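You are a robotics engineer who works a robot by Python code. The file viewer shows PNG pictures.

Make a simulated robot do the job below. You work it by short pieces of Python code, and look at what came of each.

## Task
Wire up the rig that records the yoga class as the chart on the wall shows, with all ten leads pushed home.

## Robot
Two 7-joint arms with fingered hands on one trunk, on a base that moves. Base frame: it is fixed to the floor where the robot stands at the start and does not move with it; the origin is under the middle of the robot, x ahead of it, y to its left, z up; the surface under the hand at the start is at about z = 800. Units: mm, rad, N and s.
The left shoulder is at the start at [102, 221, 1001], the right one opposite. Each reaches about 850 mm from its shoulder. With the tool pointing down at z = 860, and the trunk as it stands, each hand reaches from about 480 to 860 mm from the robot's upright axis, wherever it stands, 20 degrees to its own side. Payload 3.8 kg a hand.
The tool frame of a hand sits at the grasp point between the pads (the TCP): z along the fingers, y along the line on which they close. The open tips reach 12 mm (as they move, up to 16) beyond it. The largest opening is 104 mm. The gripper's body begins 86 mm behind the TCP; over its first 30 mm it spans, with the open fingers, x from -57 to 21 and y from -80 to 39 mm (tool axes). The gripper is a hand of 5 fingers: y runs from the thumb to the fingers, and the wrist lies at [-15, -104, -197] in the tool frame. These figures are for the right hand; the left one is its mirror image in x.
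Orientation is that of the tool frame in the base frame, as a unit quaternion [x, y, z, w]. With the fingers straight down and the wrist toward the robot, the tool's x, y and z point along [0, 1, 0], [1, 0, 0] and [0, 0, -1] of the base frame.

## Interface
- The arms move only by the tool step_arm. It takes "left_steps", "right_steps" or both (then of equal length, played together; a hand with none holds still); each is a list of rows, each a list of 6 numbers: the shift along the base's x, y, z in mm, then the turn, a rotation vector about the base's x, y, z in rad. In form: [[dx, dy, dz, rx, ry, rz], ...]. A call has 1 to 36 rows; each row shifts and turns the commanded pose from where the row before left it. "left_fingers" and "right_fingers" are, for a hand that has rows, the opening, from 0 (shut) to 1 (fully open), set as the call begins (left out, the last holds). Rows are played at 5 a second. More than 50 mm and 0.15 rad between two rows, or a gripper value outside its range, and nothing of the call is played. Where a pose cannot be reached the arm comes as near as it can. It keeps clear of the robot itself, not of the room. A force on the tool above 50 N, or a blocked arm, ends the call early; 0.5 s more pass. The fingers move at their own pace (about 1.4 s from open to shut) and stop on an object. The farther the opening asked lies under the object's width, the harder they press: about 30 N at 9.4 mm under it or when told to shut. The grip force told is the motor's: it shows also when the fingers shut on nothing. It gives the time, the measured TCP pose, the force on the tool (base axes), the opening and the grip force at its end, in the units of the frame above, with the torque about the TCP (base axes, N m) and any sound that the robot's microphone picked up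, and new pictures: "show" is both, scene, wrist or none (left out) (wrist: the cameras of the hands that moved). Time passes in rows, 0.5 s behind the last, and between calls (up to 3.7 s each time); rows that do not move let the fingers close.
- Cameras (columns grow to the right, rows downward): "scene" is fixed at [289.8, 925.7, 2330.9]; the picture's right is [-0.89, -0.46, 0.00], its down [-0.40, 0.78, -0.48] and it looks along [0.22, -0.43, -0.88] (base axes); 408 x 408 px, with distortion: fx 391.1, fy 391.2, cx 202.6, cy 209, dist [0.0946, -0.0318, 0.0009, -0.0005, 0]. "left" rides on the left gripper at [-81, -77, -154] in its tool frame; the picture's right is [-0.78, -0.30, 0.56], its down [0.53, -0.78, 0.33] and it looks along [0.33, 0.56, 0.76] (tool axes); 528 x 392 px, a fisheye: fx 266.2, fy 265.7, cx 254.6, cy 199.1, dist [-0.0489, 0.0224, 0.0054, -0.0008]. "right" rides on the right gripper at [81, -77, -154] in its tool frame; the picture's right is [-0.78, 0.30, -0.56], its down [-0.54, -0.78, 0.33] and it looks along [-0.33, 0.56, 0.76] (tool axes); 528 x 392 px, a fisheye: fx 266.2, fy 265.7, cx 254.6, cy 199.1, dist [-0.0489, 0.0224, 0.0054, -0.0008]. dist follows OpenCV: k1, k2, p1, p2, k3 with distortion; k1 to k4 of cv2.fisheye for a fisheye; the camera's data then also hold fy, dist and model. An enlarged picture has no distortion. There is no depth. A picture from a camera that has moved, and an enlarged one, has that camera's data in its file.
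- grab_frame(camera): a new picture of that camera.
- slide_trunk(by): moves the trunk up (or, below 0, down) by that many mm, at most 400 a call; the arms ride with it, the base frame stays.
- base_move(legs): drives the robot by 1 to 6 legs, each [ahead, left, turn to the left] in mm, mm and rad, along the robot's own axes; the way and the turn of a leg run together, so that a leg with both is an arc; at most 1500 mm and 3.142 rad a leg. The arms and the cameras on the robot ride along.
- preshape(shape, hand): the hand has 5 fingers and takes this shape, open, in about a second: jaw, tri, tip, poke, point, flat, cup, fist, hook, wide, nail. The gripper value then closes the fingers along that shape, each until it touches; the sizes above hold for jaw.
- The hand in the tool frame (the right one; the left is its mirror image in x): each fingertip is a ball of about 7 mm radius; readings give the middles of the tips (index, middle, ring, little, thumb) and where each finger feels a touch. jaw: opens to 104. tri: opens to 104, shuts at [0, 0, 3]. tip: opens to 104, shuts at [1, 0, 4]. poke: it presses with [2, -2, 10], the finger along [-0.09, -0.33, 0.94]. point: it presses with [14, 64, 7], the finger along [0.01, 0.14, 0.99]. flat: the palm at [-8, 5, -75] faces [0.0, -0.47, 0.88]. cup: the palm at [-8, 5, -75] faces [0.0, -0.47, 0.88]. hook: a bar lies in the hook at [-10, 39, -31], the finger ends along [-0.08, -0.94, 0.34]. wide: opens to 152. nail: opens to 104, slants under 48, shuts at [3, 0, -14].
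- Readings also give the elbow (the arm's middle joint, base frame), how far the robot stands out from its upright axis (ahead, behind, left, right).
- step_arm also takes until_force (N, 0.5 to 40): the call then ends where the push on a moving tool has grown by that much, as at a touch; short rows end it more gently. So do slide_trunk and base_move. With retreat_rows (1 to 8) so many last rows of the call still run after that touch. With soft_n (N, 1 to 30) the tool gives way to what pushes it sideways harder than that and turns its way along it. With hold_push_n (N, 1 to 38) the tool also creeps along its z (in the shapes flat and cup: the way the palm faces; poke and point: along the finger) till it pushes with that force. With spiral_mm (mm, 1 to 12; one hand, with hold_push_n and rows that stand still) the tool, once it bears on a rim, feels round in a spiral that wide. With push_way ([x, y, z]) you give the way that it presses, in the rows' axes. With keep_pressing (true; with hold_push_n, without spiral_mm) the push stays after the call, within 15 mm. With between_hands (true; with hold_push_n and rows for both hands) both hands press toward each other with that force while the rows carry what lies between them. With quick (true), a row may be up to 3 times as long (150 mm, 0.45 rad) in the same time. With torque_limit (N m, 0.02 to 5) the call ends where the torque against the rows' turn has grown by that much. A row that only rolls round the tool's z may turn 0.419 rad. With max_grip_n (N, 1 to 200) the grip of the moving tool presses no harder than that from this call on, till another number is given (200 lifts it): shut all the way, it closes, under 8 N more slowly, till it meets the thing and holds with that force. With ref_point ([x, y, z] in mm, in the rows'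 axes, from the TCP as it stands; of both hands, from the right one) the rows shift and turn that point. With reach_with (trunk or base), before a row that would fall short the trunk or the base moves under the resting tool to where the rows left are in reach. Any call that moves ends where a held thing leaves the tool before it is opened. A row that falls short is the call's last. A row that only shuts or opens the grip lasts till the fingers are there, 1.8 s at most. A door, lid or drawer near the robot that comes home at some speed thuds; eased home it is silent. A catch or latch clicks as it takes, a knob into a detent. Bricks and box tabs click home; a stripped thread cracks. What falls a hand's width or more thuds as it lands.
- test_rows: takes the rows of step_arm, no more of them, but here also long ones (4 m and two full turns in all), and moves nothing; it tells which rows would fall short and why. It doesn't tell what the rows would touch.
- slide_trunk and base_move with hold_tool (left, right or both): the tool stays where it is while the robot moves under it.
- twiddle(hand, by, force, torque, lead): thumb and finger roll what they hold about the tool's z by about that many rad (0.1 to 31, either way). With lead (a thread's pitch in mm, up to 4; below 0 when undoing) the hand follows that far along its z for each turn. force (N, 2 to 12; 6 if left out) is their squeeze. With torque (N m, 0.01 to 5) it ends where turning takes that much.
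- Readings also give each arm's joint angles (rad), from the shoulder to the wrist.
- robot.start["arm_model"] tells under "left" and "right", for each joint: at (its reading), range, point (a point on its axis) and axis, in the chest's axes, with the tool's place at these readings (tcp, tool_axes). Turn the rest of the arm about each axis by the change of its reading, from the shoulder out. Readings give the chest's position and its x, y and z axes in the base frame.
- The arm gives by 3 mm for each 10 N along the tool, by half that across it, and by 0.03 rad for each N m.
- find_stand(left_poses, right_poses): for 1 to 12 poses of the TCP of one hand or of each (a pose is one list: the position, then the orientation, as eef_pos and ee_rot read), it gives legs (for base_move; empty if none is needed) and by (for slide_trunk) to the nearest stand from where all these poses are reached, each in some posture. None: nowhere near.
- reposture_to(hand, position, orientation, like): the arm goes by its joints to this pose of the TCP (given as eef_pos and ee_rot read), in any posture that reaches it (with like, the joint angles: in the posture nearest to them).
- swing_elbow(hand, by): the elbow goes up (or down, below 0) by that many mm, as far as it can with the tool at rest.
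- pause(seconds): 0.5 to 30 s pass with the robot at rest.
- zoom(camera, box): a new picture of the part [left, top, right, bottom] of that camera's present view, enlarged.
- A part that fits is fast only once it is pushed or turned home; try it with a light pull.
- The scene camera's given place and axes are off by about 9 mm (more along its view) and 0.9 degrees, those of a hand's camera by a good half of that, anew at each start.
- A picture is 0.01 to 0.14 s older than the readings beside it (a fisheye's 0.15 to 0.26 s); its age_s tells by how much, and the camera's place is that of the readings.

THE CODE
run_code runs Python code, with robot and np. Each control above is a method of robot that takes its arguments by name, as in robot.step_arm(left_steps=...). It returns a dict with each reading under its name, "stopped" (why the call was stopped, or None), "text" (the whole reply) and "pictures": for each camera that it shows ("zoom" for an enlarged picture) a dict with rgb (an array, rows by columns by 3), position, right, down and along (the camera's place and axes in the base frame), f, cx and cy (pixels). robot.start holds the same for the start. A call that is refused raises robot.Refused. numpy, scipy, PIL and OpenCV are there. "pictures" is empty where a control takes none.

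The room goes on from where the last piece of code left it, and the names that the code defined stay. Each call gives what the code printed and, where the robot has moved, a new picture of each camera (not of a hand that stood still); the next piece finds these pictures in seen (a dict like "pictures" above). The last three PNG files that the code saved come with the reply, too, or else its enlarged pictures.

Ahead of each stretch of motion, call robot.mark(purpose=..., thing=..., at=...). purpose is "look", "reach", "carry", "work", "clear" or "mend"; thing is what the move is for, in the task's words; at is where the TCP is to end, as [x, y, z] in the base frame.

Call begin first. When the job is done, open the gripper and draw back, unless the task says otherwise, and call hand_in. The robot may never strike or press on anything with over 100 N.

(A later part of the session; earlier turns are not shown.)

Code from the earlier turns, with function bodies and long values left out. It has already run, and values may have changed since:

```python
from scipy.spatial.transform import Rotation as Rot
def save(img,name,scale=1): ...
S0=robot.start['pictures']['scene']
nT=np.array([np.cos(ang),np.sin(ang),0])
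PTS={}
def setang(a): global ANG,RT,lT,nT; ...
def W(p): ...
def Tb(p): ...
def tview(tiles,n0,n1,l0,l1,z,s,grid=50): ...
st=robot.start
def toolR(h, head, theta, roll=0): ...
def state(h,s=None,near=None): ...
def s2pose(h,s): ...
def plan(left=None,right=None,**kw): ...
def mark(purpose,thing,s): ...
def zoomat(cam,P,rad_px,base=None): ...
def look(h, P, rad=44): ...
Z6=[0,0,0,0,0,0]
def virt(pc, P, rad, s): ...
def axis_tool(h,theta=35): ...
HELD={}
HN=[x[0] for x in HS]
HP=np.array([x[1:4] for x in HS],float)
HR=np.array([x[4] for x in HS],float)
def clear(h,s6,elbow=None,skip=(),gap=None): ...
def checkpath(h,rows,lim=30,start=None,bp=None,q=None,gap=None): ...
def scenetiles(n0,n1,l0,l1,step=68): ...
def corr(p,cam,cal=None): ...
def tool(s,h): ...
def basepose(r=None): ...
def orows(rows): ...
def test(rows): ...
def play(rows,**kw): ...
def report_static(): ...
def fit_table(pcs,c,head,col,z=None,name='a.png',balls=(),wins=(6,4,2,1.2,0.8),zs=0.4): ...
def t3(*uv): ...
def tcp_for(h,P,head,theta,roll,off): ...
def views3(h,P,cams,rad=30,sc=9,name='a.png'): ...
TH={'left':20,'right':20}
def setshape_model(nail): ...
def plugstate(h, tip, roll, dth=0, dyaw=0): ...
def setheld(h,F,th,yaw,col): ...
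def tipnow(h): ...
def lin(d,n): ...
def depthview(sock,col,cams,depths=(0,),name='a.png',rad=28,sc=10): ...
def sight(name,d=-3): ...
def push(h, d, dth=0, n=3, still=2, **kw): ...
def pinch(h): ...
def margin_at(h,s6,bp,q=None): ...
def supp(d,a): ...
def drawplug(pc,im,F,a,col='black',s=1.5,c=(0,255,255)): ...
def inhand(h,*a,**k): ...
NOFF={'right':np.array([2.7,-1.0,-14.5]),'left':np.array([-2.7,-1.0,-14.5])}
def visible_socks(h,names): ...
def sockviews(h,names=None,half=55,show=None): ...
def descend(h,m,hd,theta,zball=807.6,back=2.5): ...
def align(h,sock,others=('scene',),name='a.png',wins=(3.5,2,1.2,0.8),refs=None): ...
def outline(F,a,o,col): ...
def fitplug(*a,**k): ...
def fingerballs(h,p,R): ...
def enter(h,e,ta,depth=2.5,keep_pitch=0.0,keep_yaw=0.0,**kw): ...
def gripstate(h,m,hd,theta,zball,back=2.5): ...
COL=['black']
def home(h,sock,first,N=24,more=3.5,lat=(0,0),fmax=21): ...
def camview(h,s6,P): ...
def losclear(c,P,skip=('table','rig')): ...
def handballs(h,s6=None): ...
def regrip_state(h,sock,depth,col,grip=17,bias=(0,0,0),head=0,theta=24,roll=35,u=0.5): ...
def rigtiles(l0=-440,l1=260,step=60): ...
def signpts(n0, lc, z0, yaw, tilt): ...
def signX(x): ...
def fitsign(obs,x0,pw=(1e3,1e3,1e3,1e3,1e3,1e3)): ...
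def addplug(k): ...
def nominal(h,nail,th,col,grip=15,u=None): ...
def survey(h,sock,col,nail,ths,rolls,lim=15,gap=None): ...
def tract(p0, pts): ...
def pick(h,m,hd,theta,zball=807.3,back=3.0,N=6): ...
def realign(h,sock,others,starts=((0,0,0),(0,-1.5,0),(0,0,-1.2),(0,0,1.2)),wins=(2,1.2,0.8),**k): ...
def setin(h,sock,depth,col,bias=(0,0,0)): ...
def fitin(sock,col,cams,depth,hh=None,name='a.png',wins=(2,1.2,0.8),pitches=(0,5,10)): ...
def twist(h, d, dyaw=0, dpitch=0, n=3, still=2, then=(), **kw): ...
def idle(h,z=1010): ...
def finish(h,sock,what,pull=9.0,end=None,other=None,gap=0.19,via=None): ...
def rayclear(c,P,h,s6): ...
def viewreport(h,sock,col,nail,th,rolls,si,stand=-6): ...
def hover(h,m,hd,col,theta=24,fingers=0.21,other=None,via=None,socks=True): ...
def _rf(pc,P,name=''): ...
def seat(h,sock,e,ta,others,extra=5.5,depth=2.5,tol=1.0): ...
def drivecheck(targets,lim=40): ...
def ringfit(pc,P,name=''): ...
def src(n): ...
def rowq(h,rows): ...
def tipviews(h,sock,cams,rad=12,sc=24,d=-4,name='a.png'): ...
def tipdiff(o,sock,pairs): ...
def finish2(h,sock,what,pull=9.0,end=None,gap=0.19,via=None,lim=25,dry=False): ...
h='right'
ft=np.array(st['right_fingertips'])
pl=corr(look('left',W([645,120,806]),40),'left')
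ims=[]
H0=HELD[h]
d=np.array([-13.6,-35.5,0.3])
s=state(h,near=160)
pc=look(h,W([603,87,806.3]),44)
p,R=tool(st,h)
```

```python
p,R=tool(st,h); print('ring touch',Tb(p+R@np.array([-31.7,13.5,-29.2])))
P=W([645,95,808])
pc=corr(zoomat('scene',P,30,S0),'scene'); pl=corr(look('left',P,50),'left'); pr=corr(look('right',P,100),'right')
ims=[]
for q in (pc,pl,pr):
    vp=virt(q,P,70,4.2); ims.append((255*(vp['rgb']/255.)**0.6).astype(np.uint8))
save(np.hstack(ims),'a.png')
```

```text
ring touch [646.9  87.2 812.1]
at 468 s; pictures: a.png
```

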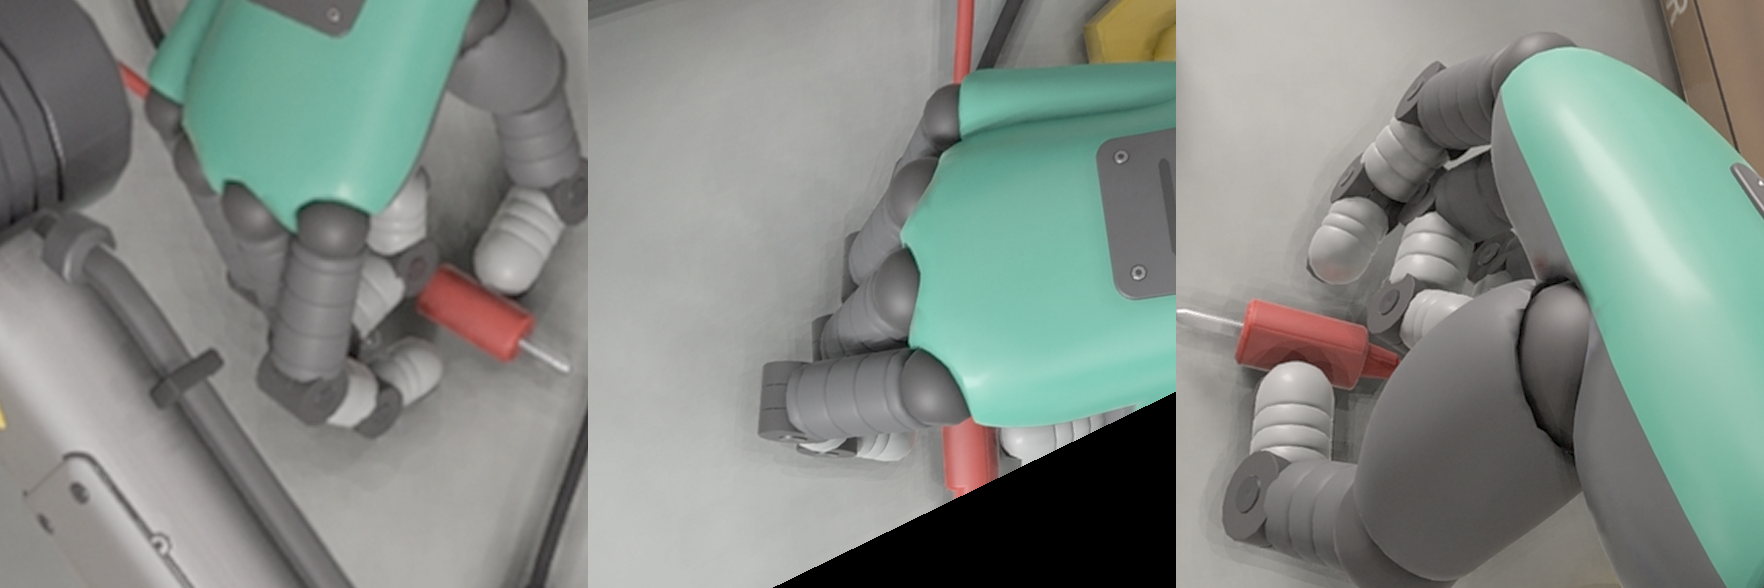

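```python
def pivot(h,d,dth,n=3,still=2,pre=0,**kw):
    # shift the pinch by d and change theta by dth about the pinch line
    p,R=tool(st,h); ft=np.array(st[h+'_fingertips']); m=R@((ft[0]+ft[4])/2); s=state(h,near=state(h)[3])
    R2=toolR(h,s[3],s[4]+dth,s[5]); rv=Rot.from_matrix(R2@R.T).as_rotvec()/n; rows=[]
    for i in range(n):
        m2=Rot.from_rotvec(rv).apply(m); rows.append(list(W(np.array(d,float)/n)-(m2-m))+list(rv)); m=m2
    return play({h+'_steps':[Z6]*pre+rows+[Z6]*still},**kw)
mark('mend','red lead, second plug: move it clear of the black plug',np.r_[626,135,797,159,12,0])
r=pivot(h,[-0.5,-1.5,0.3],-14,n=3)
print(pinch(h))
```

```text
t=469.1 stopped=None base=[288.3 -60.   -0.5]
 right [605.4  85.9 793.1 159.    9.6  -0.2] F=[0.2 0.  1.6] gap=20.6 grip=0.1 q=[1.3, 0.37, -1.58, 2.0, 0.96, -0.94, 0.53]
 right_touch: [[0.5, 18.0, -6.7], None, None, None, [-1.6, -19.8, -6.7]]
[605.4  85.6 806.9]
at 469 s; pictures: scene, right
```

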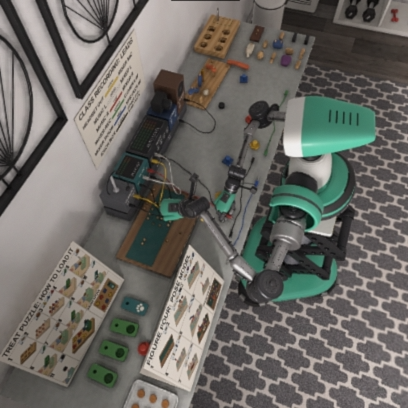

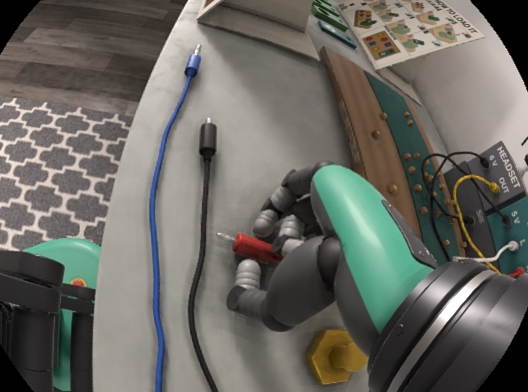

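```python
r=play({'right_steps':[Z6]*4+lin([0,0,8],1)+lin([4,10,6],1)+lin([11,28,0],2)+lin([4,10,-6],1)+lin([0,0,-7],2)+[Z6]},right_fingers=0.0,max_grip_n=9)
print(pinch(h))
P=W([640,115,808])
pc=corr(zoomat('scene',P,30,S0),'scene'); pl=corr(look('left',P,50),'left'); pr=corr(look('right',P,100),'right')
ims=[]
for q in (pc,pl,pr):
    vp=virt(q,P,70,4.2); ims.append((255*(vp['rgb']/255.)**0.6).astype(np.uint8))
save(np.hstack(ims),'a.png')
```

```text
t=471.7 stopped=None base=[288.3 -59.9  -0.5]
 right [625.9 134.  792.9 159.2   9.7  -0. ] F=[ 1.3 -0.2 -0.5] gap=10.1 grip=4.0 q=[1.31, 0.2, -1.56, 1.82, 0.99, -0.94, 0.49]
 right_touch: [[2.9, 6.2, -14.1], None, None, None, [3.0, -8.4, -13.6]]
[624.5 133.2 807.8]
at 472 s; pictures: scene, right, a.png
```

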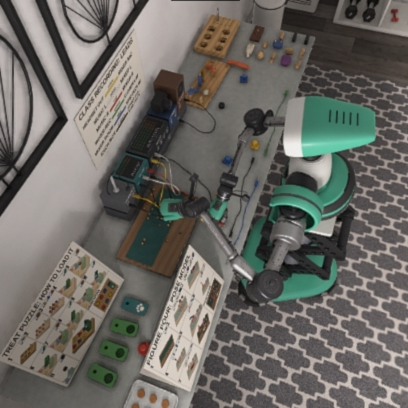

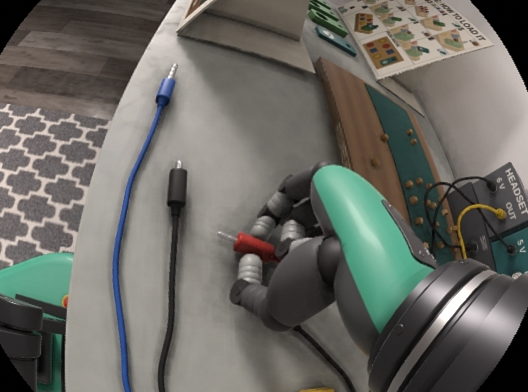

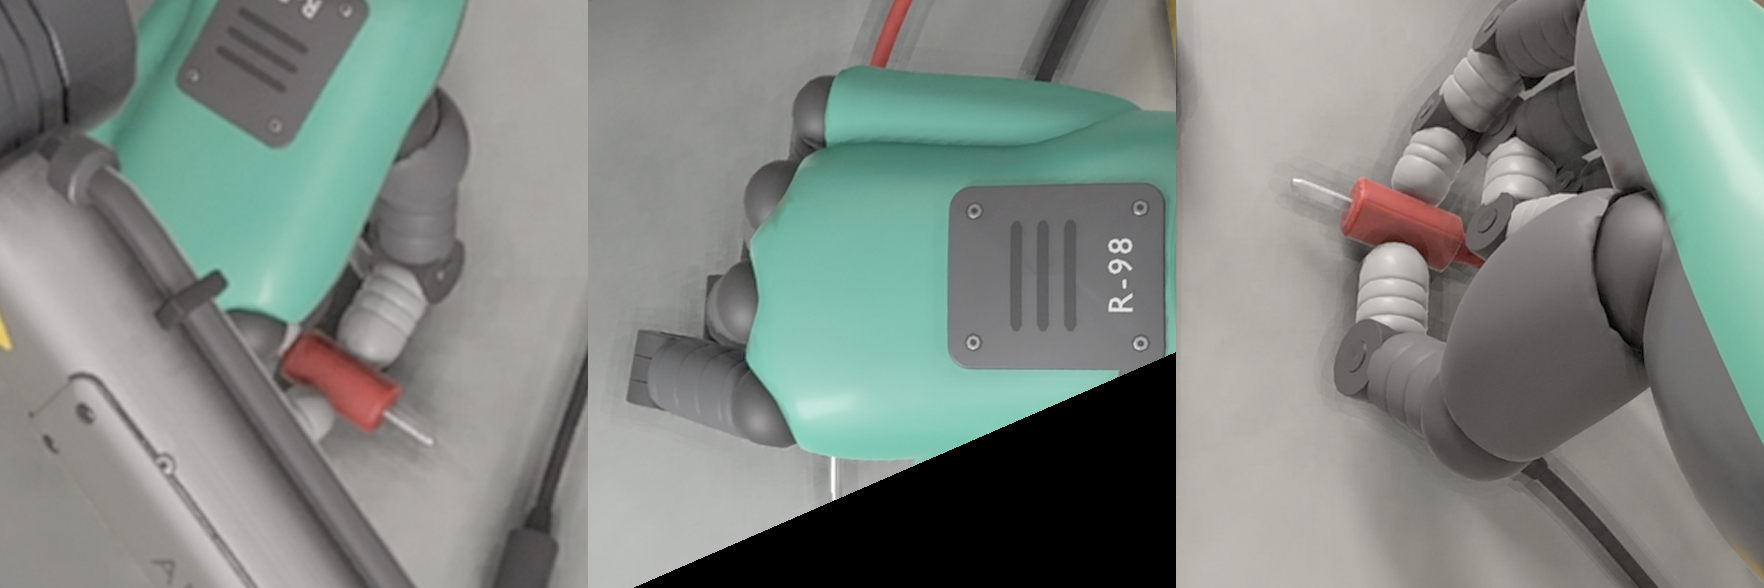

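```python
r=pivot(h,[2.5,-0.8,-1.0],14,n=3,pre=2,right_fingers=0.17)
print(pinch(h))
pc=look(h,W([623,134,806.3]),44); p,R=tool(st,h)
m2,hd2=fit_table([corr(pc,h)],(623.5,134),159,'red',balls=fingerballs(h,p,R))
```

```text
t=473.9 stopped=None base=[288.3 -59.9  -0.5]
 right [625.2 133.6 794.  159.2  23.6  -0.3] F=[-0.  -0.6  1.2] gap=18.4 grip=0.1 q=[1.25, 0.23, -1.51, 1.7, 1.31, -0.85, 0.3]
 right_touch: [[-3.3, 20.0, -7.7], None, None, None, [-2.2, -19.2, -8.1]]
[627.6 131.9 808.5]
fit score [37] sd [0.13, 0.21, 0.45] ang [0.5, 1.0] offs [ 0. -0.]
plug centre [624.1 133.3 806.6] heading 155.4 pitch -1.0
at 474 s; pictures: scene, right, a.png
```

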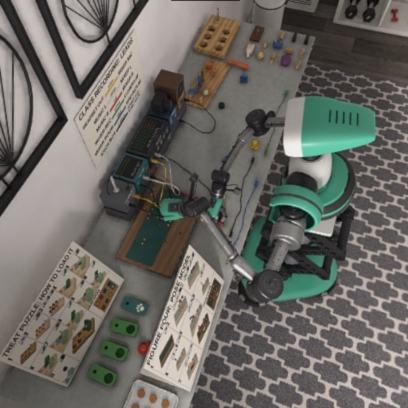

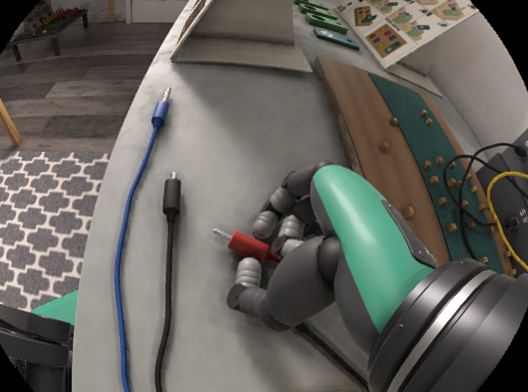

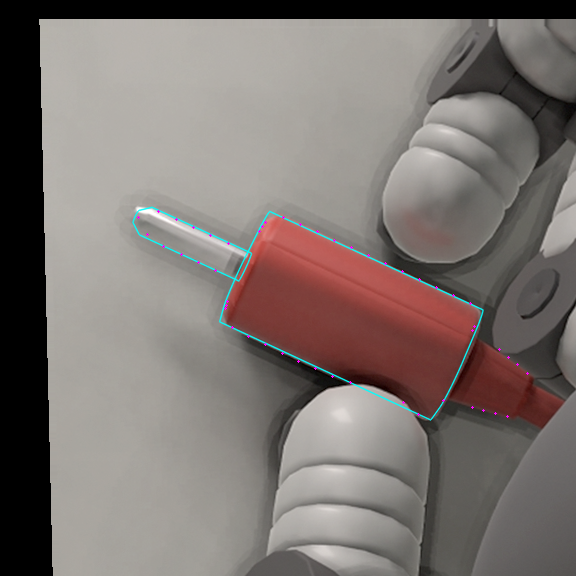

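```python
def closeon(h,theta,col,back=3.5,dz=-0.8,N=9):
    r=play({h+'_steps':lin([0,0,dz],1)+[Z6]*2},**{h+'_fingers':0.0},max_grip_n=N)
    if r[h+'_finger_force']<2.5: r=play({h+'_steps':[Z6]*2})
    print('tips',r[h+'_fingertips'][0],r[h+'_fingertips'][4],'pinch',pinch(h)); TH[h]=theta
    ft=np.array(r[h+'_fingertips']); mid=(ft[0]+ft[4])/2; a=axis_tool(h,theta); HELD[h]=dict(F=mid+[0,0,2]+(13+back)*a,a=a,col=col); COL[0]=col
mark('reach','red lead, second plug',state(h,near=160))
closeon(h,24,'red')
_=inhand(h,'red',('scene',))
```

```text
t=475.6 stopped=None base=[288.3 -59.9  -0.5]
 right [624.9 133.5 793.5 159.1  23.8  -0.5] F=[-0.2  0.3  2.9] gap=10.2 grip=9.2 q=[1.25, 0.24, -1.51, 1.71, 1.31, -0.85, 0.3]
 right_touch: [[1.6, 8.2, -12.2], None, None, None, [2.9, -7.8, -15.2]]
tips [3.7, 11.2, -13.9] [3.5, -12.4, -15.7] pinch [627.2 131.9 808.5]
fit score [48, 48, 47, 47] sd [0.12, 0.28, 0.62] ang [0.2, 0.5] offs [0.  0.  1.5 1.2]
t 475.6 front in tool [18.  -0.7 -6.4] theta 22.0 yaw -0.5 grip from front 16.5 axis off pinch [-0.9  0.   2.2] tip [600.2 142.3 807. ] axis [-0.936, 0.35, 0.029]
at 476 s; pictures: scene, right, a.png
```

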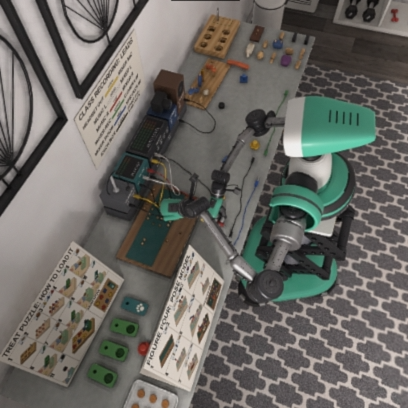

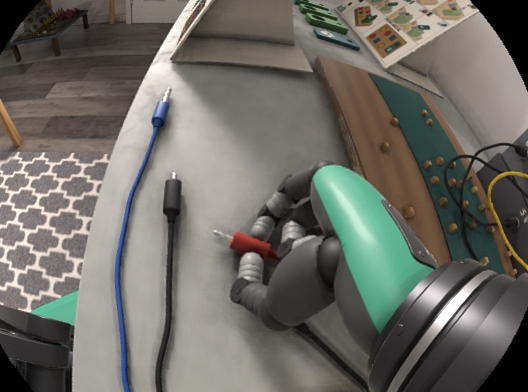

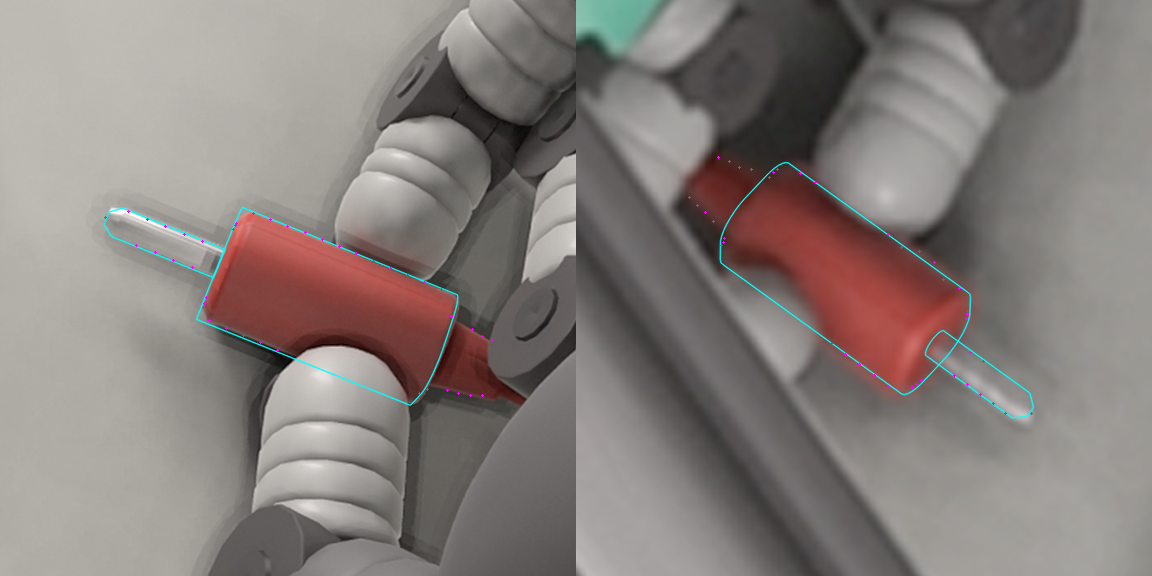

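```python
S=Tb(PTS['XR']); setshape_model(True)
s1=plugstate(h,S+[-11,0,0],35); print(s1)
s0=state(h,near=160)
wps=[s0+[0,0,28,0,0,0],[650,110,895,150,24,0],[705,50,950,122,24,3],[775,-25,970,80,23,12],[850,-72,960,38,22,24],[922,-83,918,7,22,33],s1]
rows=plan(right=wps,v=36); rows['right_steps']+=[Z6]*2
checkpath(h,rows['right_steps'],lim=25)
if test(rows):
    mark('carry','red lead to mixer R',s1)
    r=play(rows)
    e,ta=align(h,'XR',('scene','left'))
```

```text
[970.1 -84.5 890.4  -0.6  21.7  35. ]
right rows 27 joint margin 0.29 {'table': (12.7, 'ttip', 1), 'pXL': (11.1, 'tIP', 25)}
test [27] ['every row is in reach']
t=481.9 stopped=None base=[288.3 -59.9  -0.5]
 right [970.5 -83.9 889.   -0.4  21.7  35.5] F=[ 0.4  0.1 -0.4] gap=9.1 grip=3.3 q=[1.5, 0.21, -1.2, 1.09, 0.94, -1.56, 2.58]
 right_touch: [[3.5, 5.7, -13.0], None, None, None, [2.9, -6.9, -13.8]]
fit score [55, 55, 55, 55] sd [0.11, 0.11, 0.25] ang [0.2, 0.4] offs [ 0.  -0.  -0.  -0.  -0.1  0. ]
rings [('right', 0.79, [-1.9, -0.5, -0.4]), ('scene', 0.95, [-1.4, -0.5, -0.3]), ('left', 0.96, [-0.5, -0.9, 0.4])]
tip - socket [-9.2  0.5 -0.7] yaw 0.8 pitch 2.5 | theta in hand 20.5 grip from front 16.8 off pinch [-1.4  0.2  3.7] | by readings [-10.2   1.7  -1.5]
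at 482 s; pictures: scene, right, a.png
```

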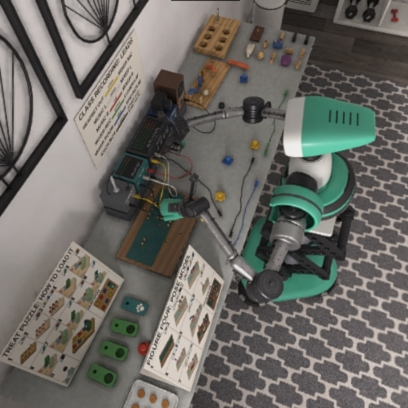

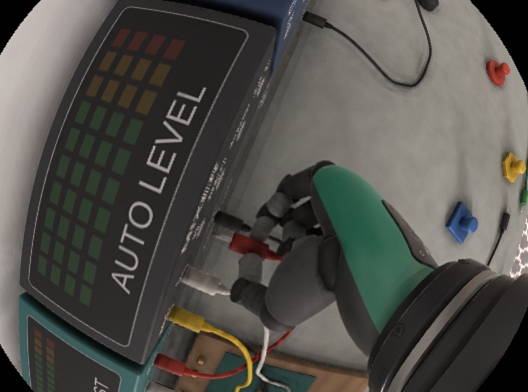

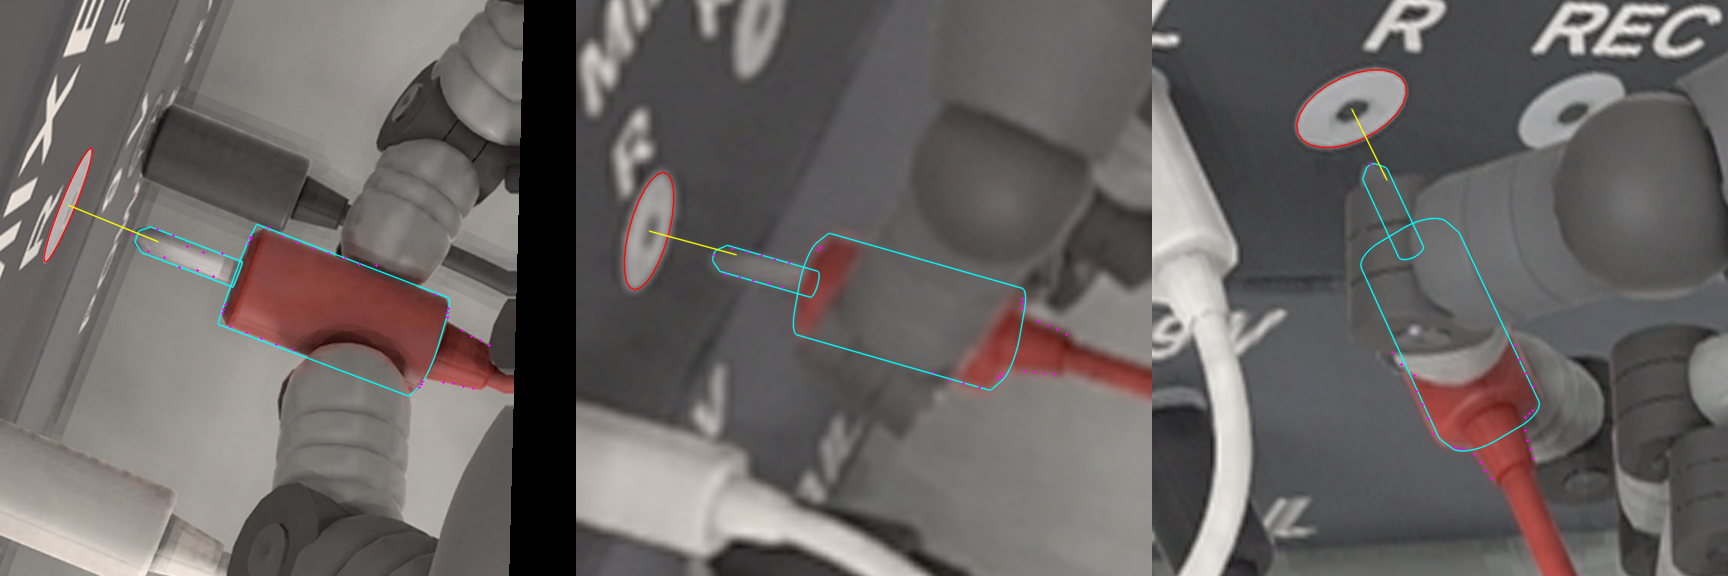

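```python
mark('work','red plug into mixer R',s1+[24,0,0,0,0,0])
r=enter(h,e*[1,0.8,0.7],ta,-2.0,keep_pitch=2.0,keep_yaw=0.7)
e,ta=realign(h,'XR',('scene','left'))
o=tipviews(h,'XR',('right','scene','left'),name='b.png')
```

```text
t=483.2 stopped=None base=[288.3 -59.9  -0.5]
 right [977.9 -83.9 890.   -1.1  21.2  35.4] F=[ 0.1 -0.  -0.5] gap=9.2 grip=3.7 q=[1.51, 0.18, -1.2, 1.03, 0.94, -1.56, 2.56]
 right_touch: [[3.1, 6.2, -13.1], None, None, None, [2.6, -7.5, -15.2]]
fit score [57, 57, 57, 57] sd [0.11, 0.11, 0.25] ang [0.2, 0.4] offs [ 0.  -0.  -0.1 -0.  -0.1  0.1]
rings [('right', 0.68, [-1.7, -0.4, -0.2]), ('scene', 0.92, [-1.6, -0.5, -0.3]), ('left', 0.87, [-0.5, -1.0, 0.5])]
tip - socket [-2.1  0.7 -1.1] yaw 0.9 pitch 2.3 | theta in hand 20.5 grip from front 16.6 off pinch [-1.3  0.2  3.5] | by readings [-3.   1.8 -0.3]
at 483 s; pictures: scene, right, a.png, b.png
```

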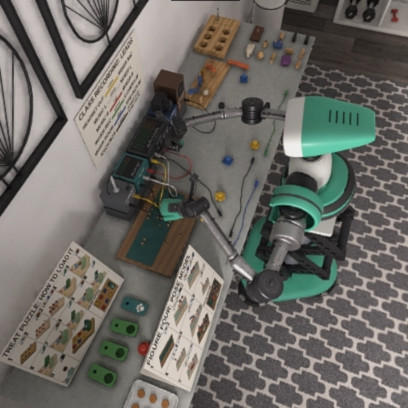

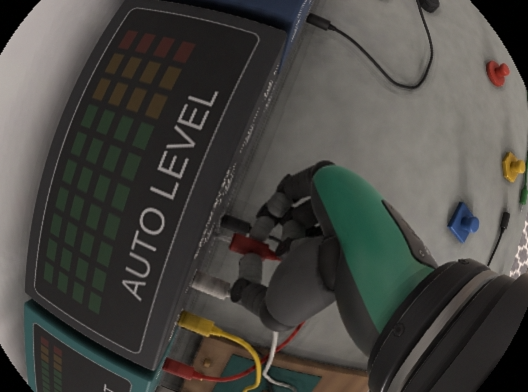

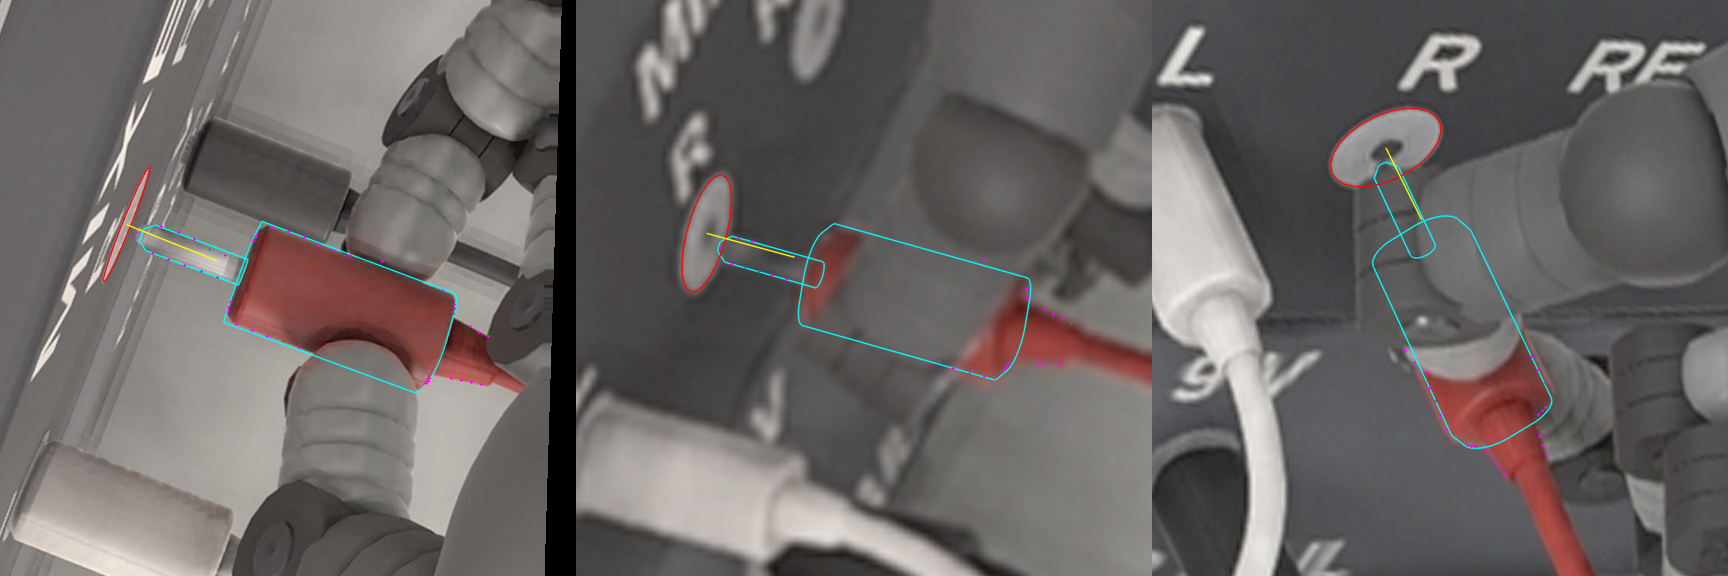

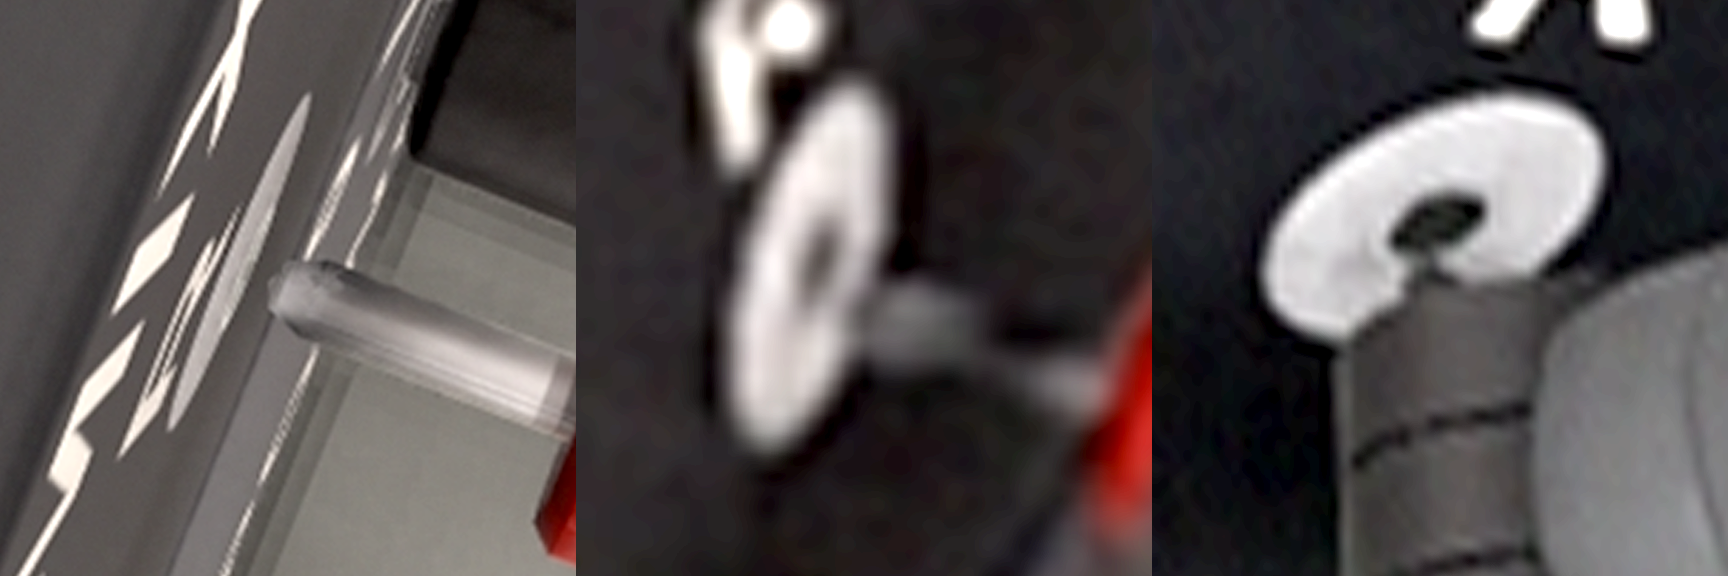

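```python
e2=tipdiff(o,'XR',[((240,260),(272,293)),((240,262),(282,310)),((284,222),(268,268))])
em=(e+e2)/2; print(em)
r=play({'right_steps':lin([0.3,-em[1],-em[2]],1)+[Z6]+lin([2.4-em[0],0,0],2)+[Z6]*2})
e,ta=realign(h,'XR',('scene','left'))
```

```text
tip - socket [-1.9  1.  -1.1] res [ 0.2  0.1 -0.3 -0.1  0.1  0.2]
[-2.   0.9 -1.1]
t=484.5 stopped=None base=[288.3 -59.9  -0.5]
 right [980.3 -85.  891.6  -1.1  21.1  35.4] F=[-0.8  0.  -0.1] gap=9.2 grip=4.3 q=[1.52, 0.17, -1.19, 1.0, 0.94, -1.55, 2.55]
 right_touch: [[2.7, 5.4, -13.3], None, None, None, [3.3, -7.8, -13.8]]
fit score [53, 53, 53, 52] sd [0.1, 0.11, 0.25] ang [0.2, 0.5] offs [-0.   0.  -0.1 -0.1  0.1  0.2]
rings [('right', 0.66, [2.6, -3.0, -0.5]), ('scene', 0.88, [-1.3, -0.4, -0.3]), ('left', 0.64, [-0.4, -0.9, 0.5])]
tip - socket [-1.1  2.6  3.5] yaw 1.0 pitch 2.9 | theta in hand 20.0 grip from front 17.3 off pinch [-0.3 -0.4  0.7] | by readings [-0.2  0.4  4.1]
at 485 s; pictures: scene, right, a.png
```

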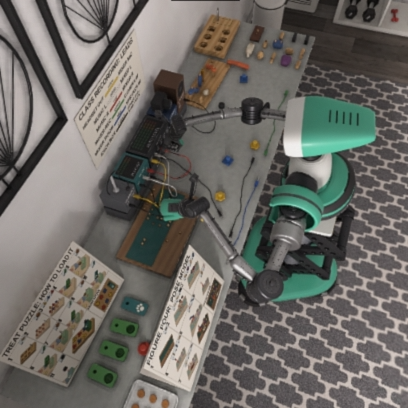

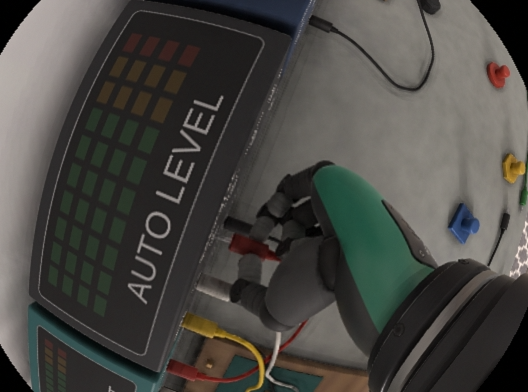

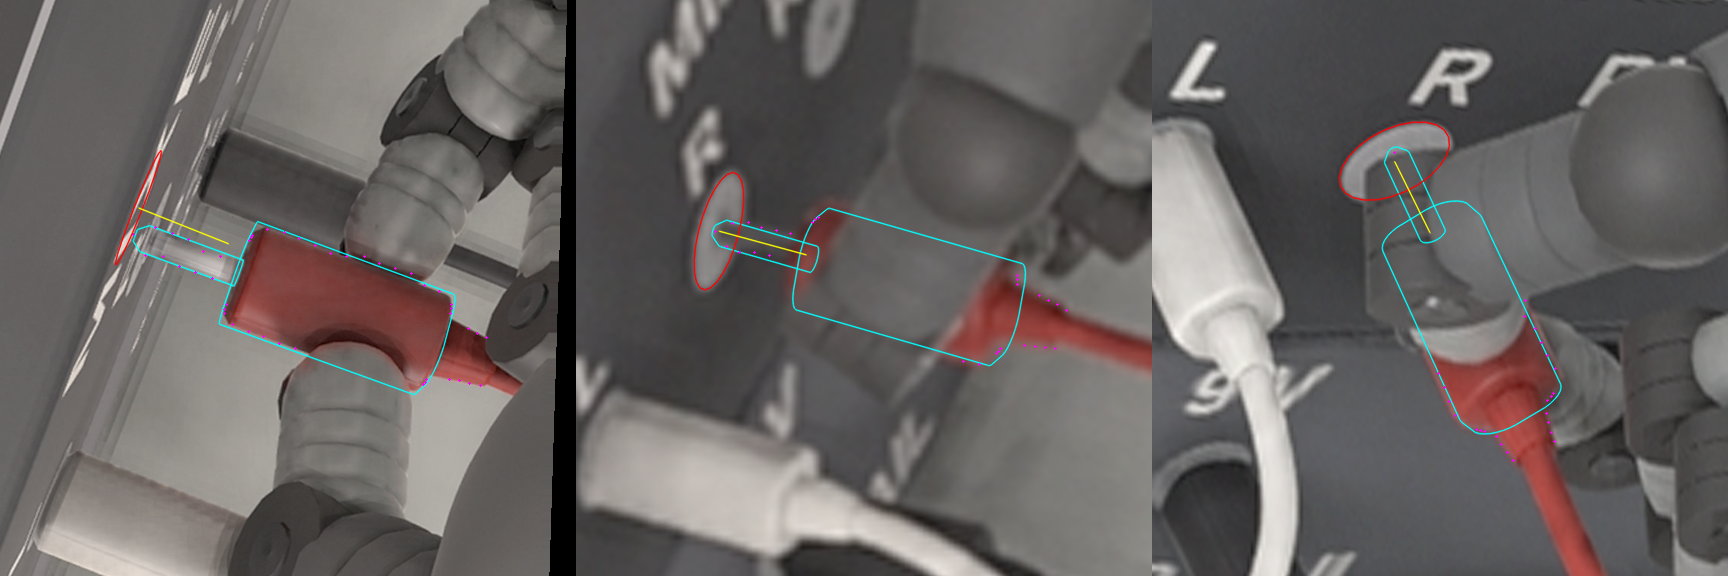

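```python
o=tipviews(h,'XR',('right','scene','left'),name='b.png')
```

```text
at 485 s; pictures: b.png
```

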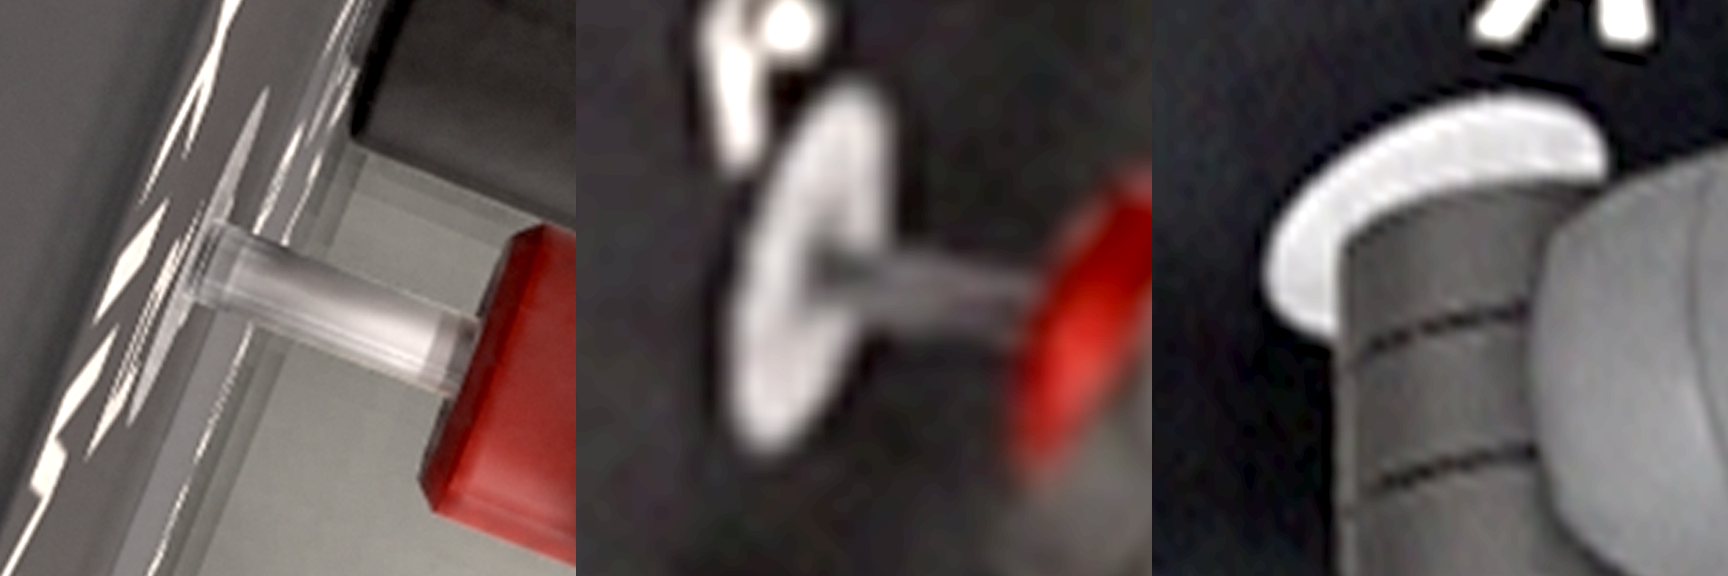

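```python
snap=home(h,'XR',17.6,N=24,lat=(0.2,0.6))
views3(h,PTS['XR']-10*nT,('right','scene','left'))
```

```text
t=486.4 stopped=None base=[288.3 -59.9  -0.5]
 right [995.1 -84.2 891.8  -1.3  21.1  35.4] F=[-11.    0.4   0.6] gap=7.4 grip=24.1 q=[1.54, 0.11, -1.19, 0.86, 0.94, -1.52, 2.48]
 right_touch: [[3.4, 7.5, -9.4], None, None, None, [3.3, -5.8, -12.8]]
 heard: snap
pinch-S [-17.4  -1.6   2.6] snap True
at 486 s; pictures: scene, right, a.png
```

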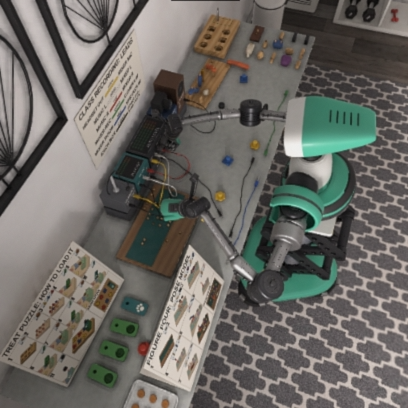

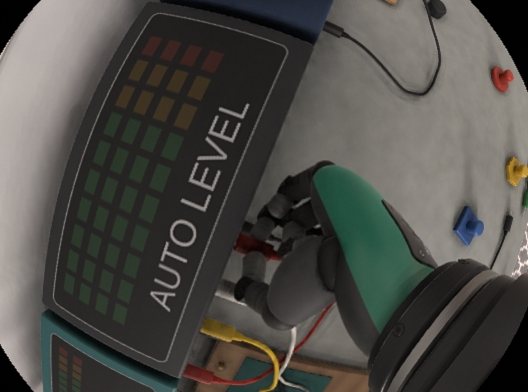

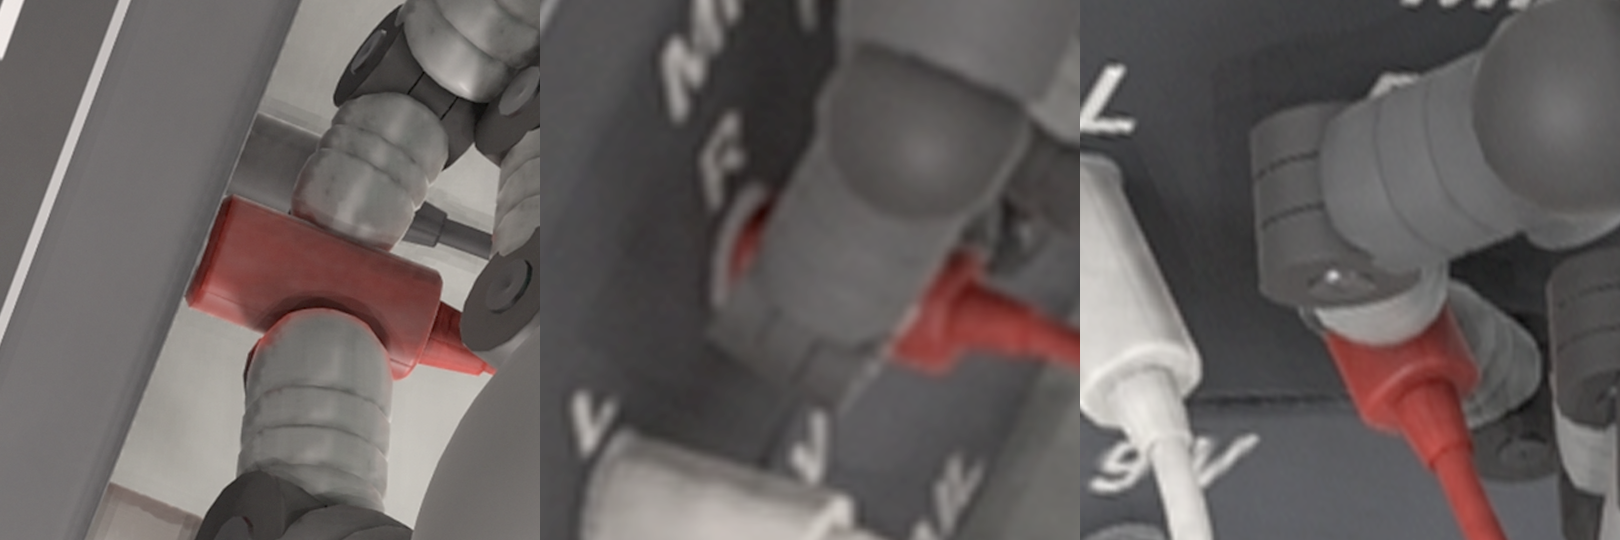

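```python
tiles=scenetiles(490,1030,-500,300)
im=tview(tiles,490,1030,-500,300,803,1.7)
save(im,'b.png')
pc=corr(zoomat('scene',W([647,88,806]),30,S0),'scene')
mk,hdk=fit_table([pc],(647,88),135,'black')
survey('right','C9','black',True,[20,24,26],[15,25,35,45],lim=20)
```

```text
fit score [34] sd [0.13, 0.23, 0.45] ang [0.3, 0.9] offs [0. 0.]
plug centre [643.3  88.2 806.3] heading 134.8 pitch 1.0
right C9 nail 20 15 {'rig': (6.0, 'iDIP'), 'speaker': (6.0, 'iDIP'), 'cam': (13.3, 'tIP')}
right C9 nail 20 25 {'rig': (6.0, 'iDIP'), 'speaker': (6.0, 'iDIP'), 'cam': (13.3, 'tIP')}
right C9 nail 20 35 {'rig': (6.0, 'iDIP'), 'speaker': (6.0, 'iDIP'), 'cam': (13.3, 'tIP')}
right C9 nail 20 45 {'rig': (6.0, 'iDIP'), 'speaker': (6.0, 'iDIP'), 'cam': (13.3, 'tIP')}
right C9 nail 24 15 {'rig': (6.3, 'iDIP'), 'speaker': (6.3, 'iDIP'), 'cam': (13.6, 'tIP')}
right C9 nail 24 25 {'rig': (6.3, 'iDIP'), 'speaker': (6.3, 'iDIP'), 'cam': (13.6, 'tIP')}
right C9 nail 24 35 {'rig': (6.3, 'iDIP'), 'speaker': (6.3, 'iDIP'), 'cam': (13.6, 'tIP')}
right C9 nail 24 45 {'rig': (6.3, 'iDIP'), 'speaker': (6.3, 'iDIP'), 'cam': (13.6, 'tIP')}
right C9 nail 26 15 {'rig': (6.5, 'iDIP'), 'speaker': (6.5, 'iDIP'), 'cam': (13.7, 'tIP')}
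right C9 nail 26 25 {'rig': (6.5, 'iDIP'), 'speaker': (6.5, 'iDIP'), 'cam': (13.7, 'tIP')}
right C9 nail 26 35 {'rig': (6.5, 'iDIP'), 'speaker': (6.5, 'iDIP'), 'cam': (13.7, 'tIP')}
right C9 nail 26 45 {'rig': (6.5, 'iDIP'), 'speaker': (6.5, 'iDIP'), 'cam': (13.7, 'tIP')}
at 486 s; pictures: b.png, a.png
```

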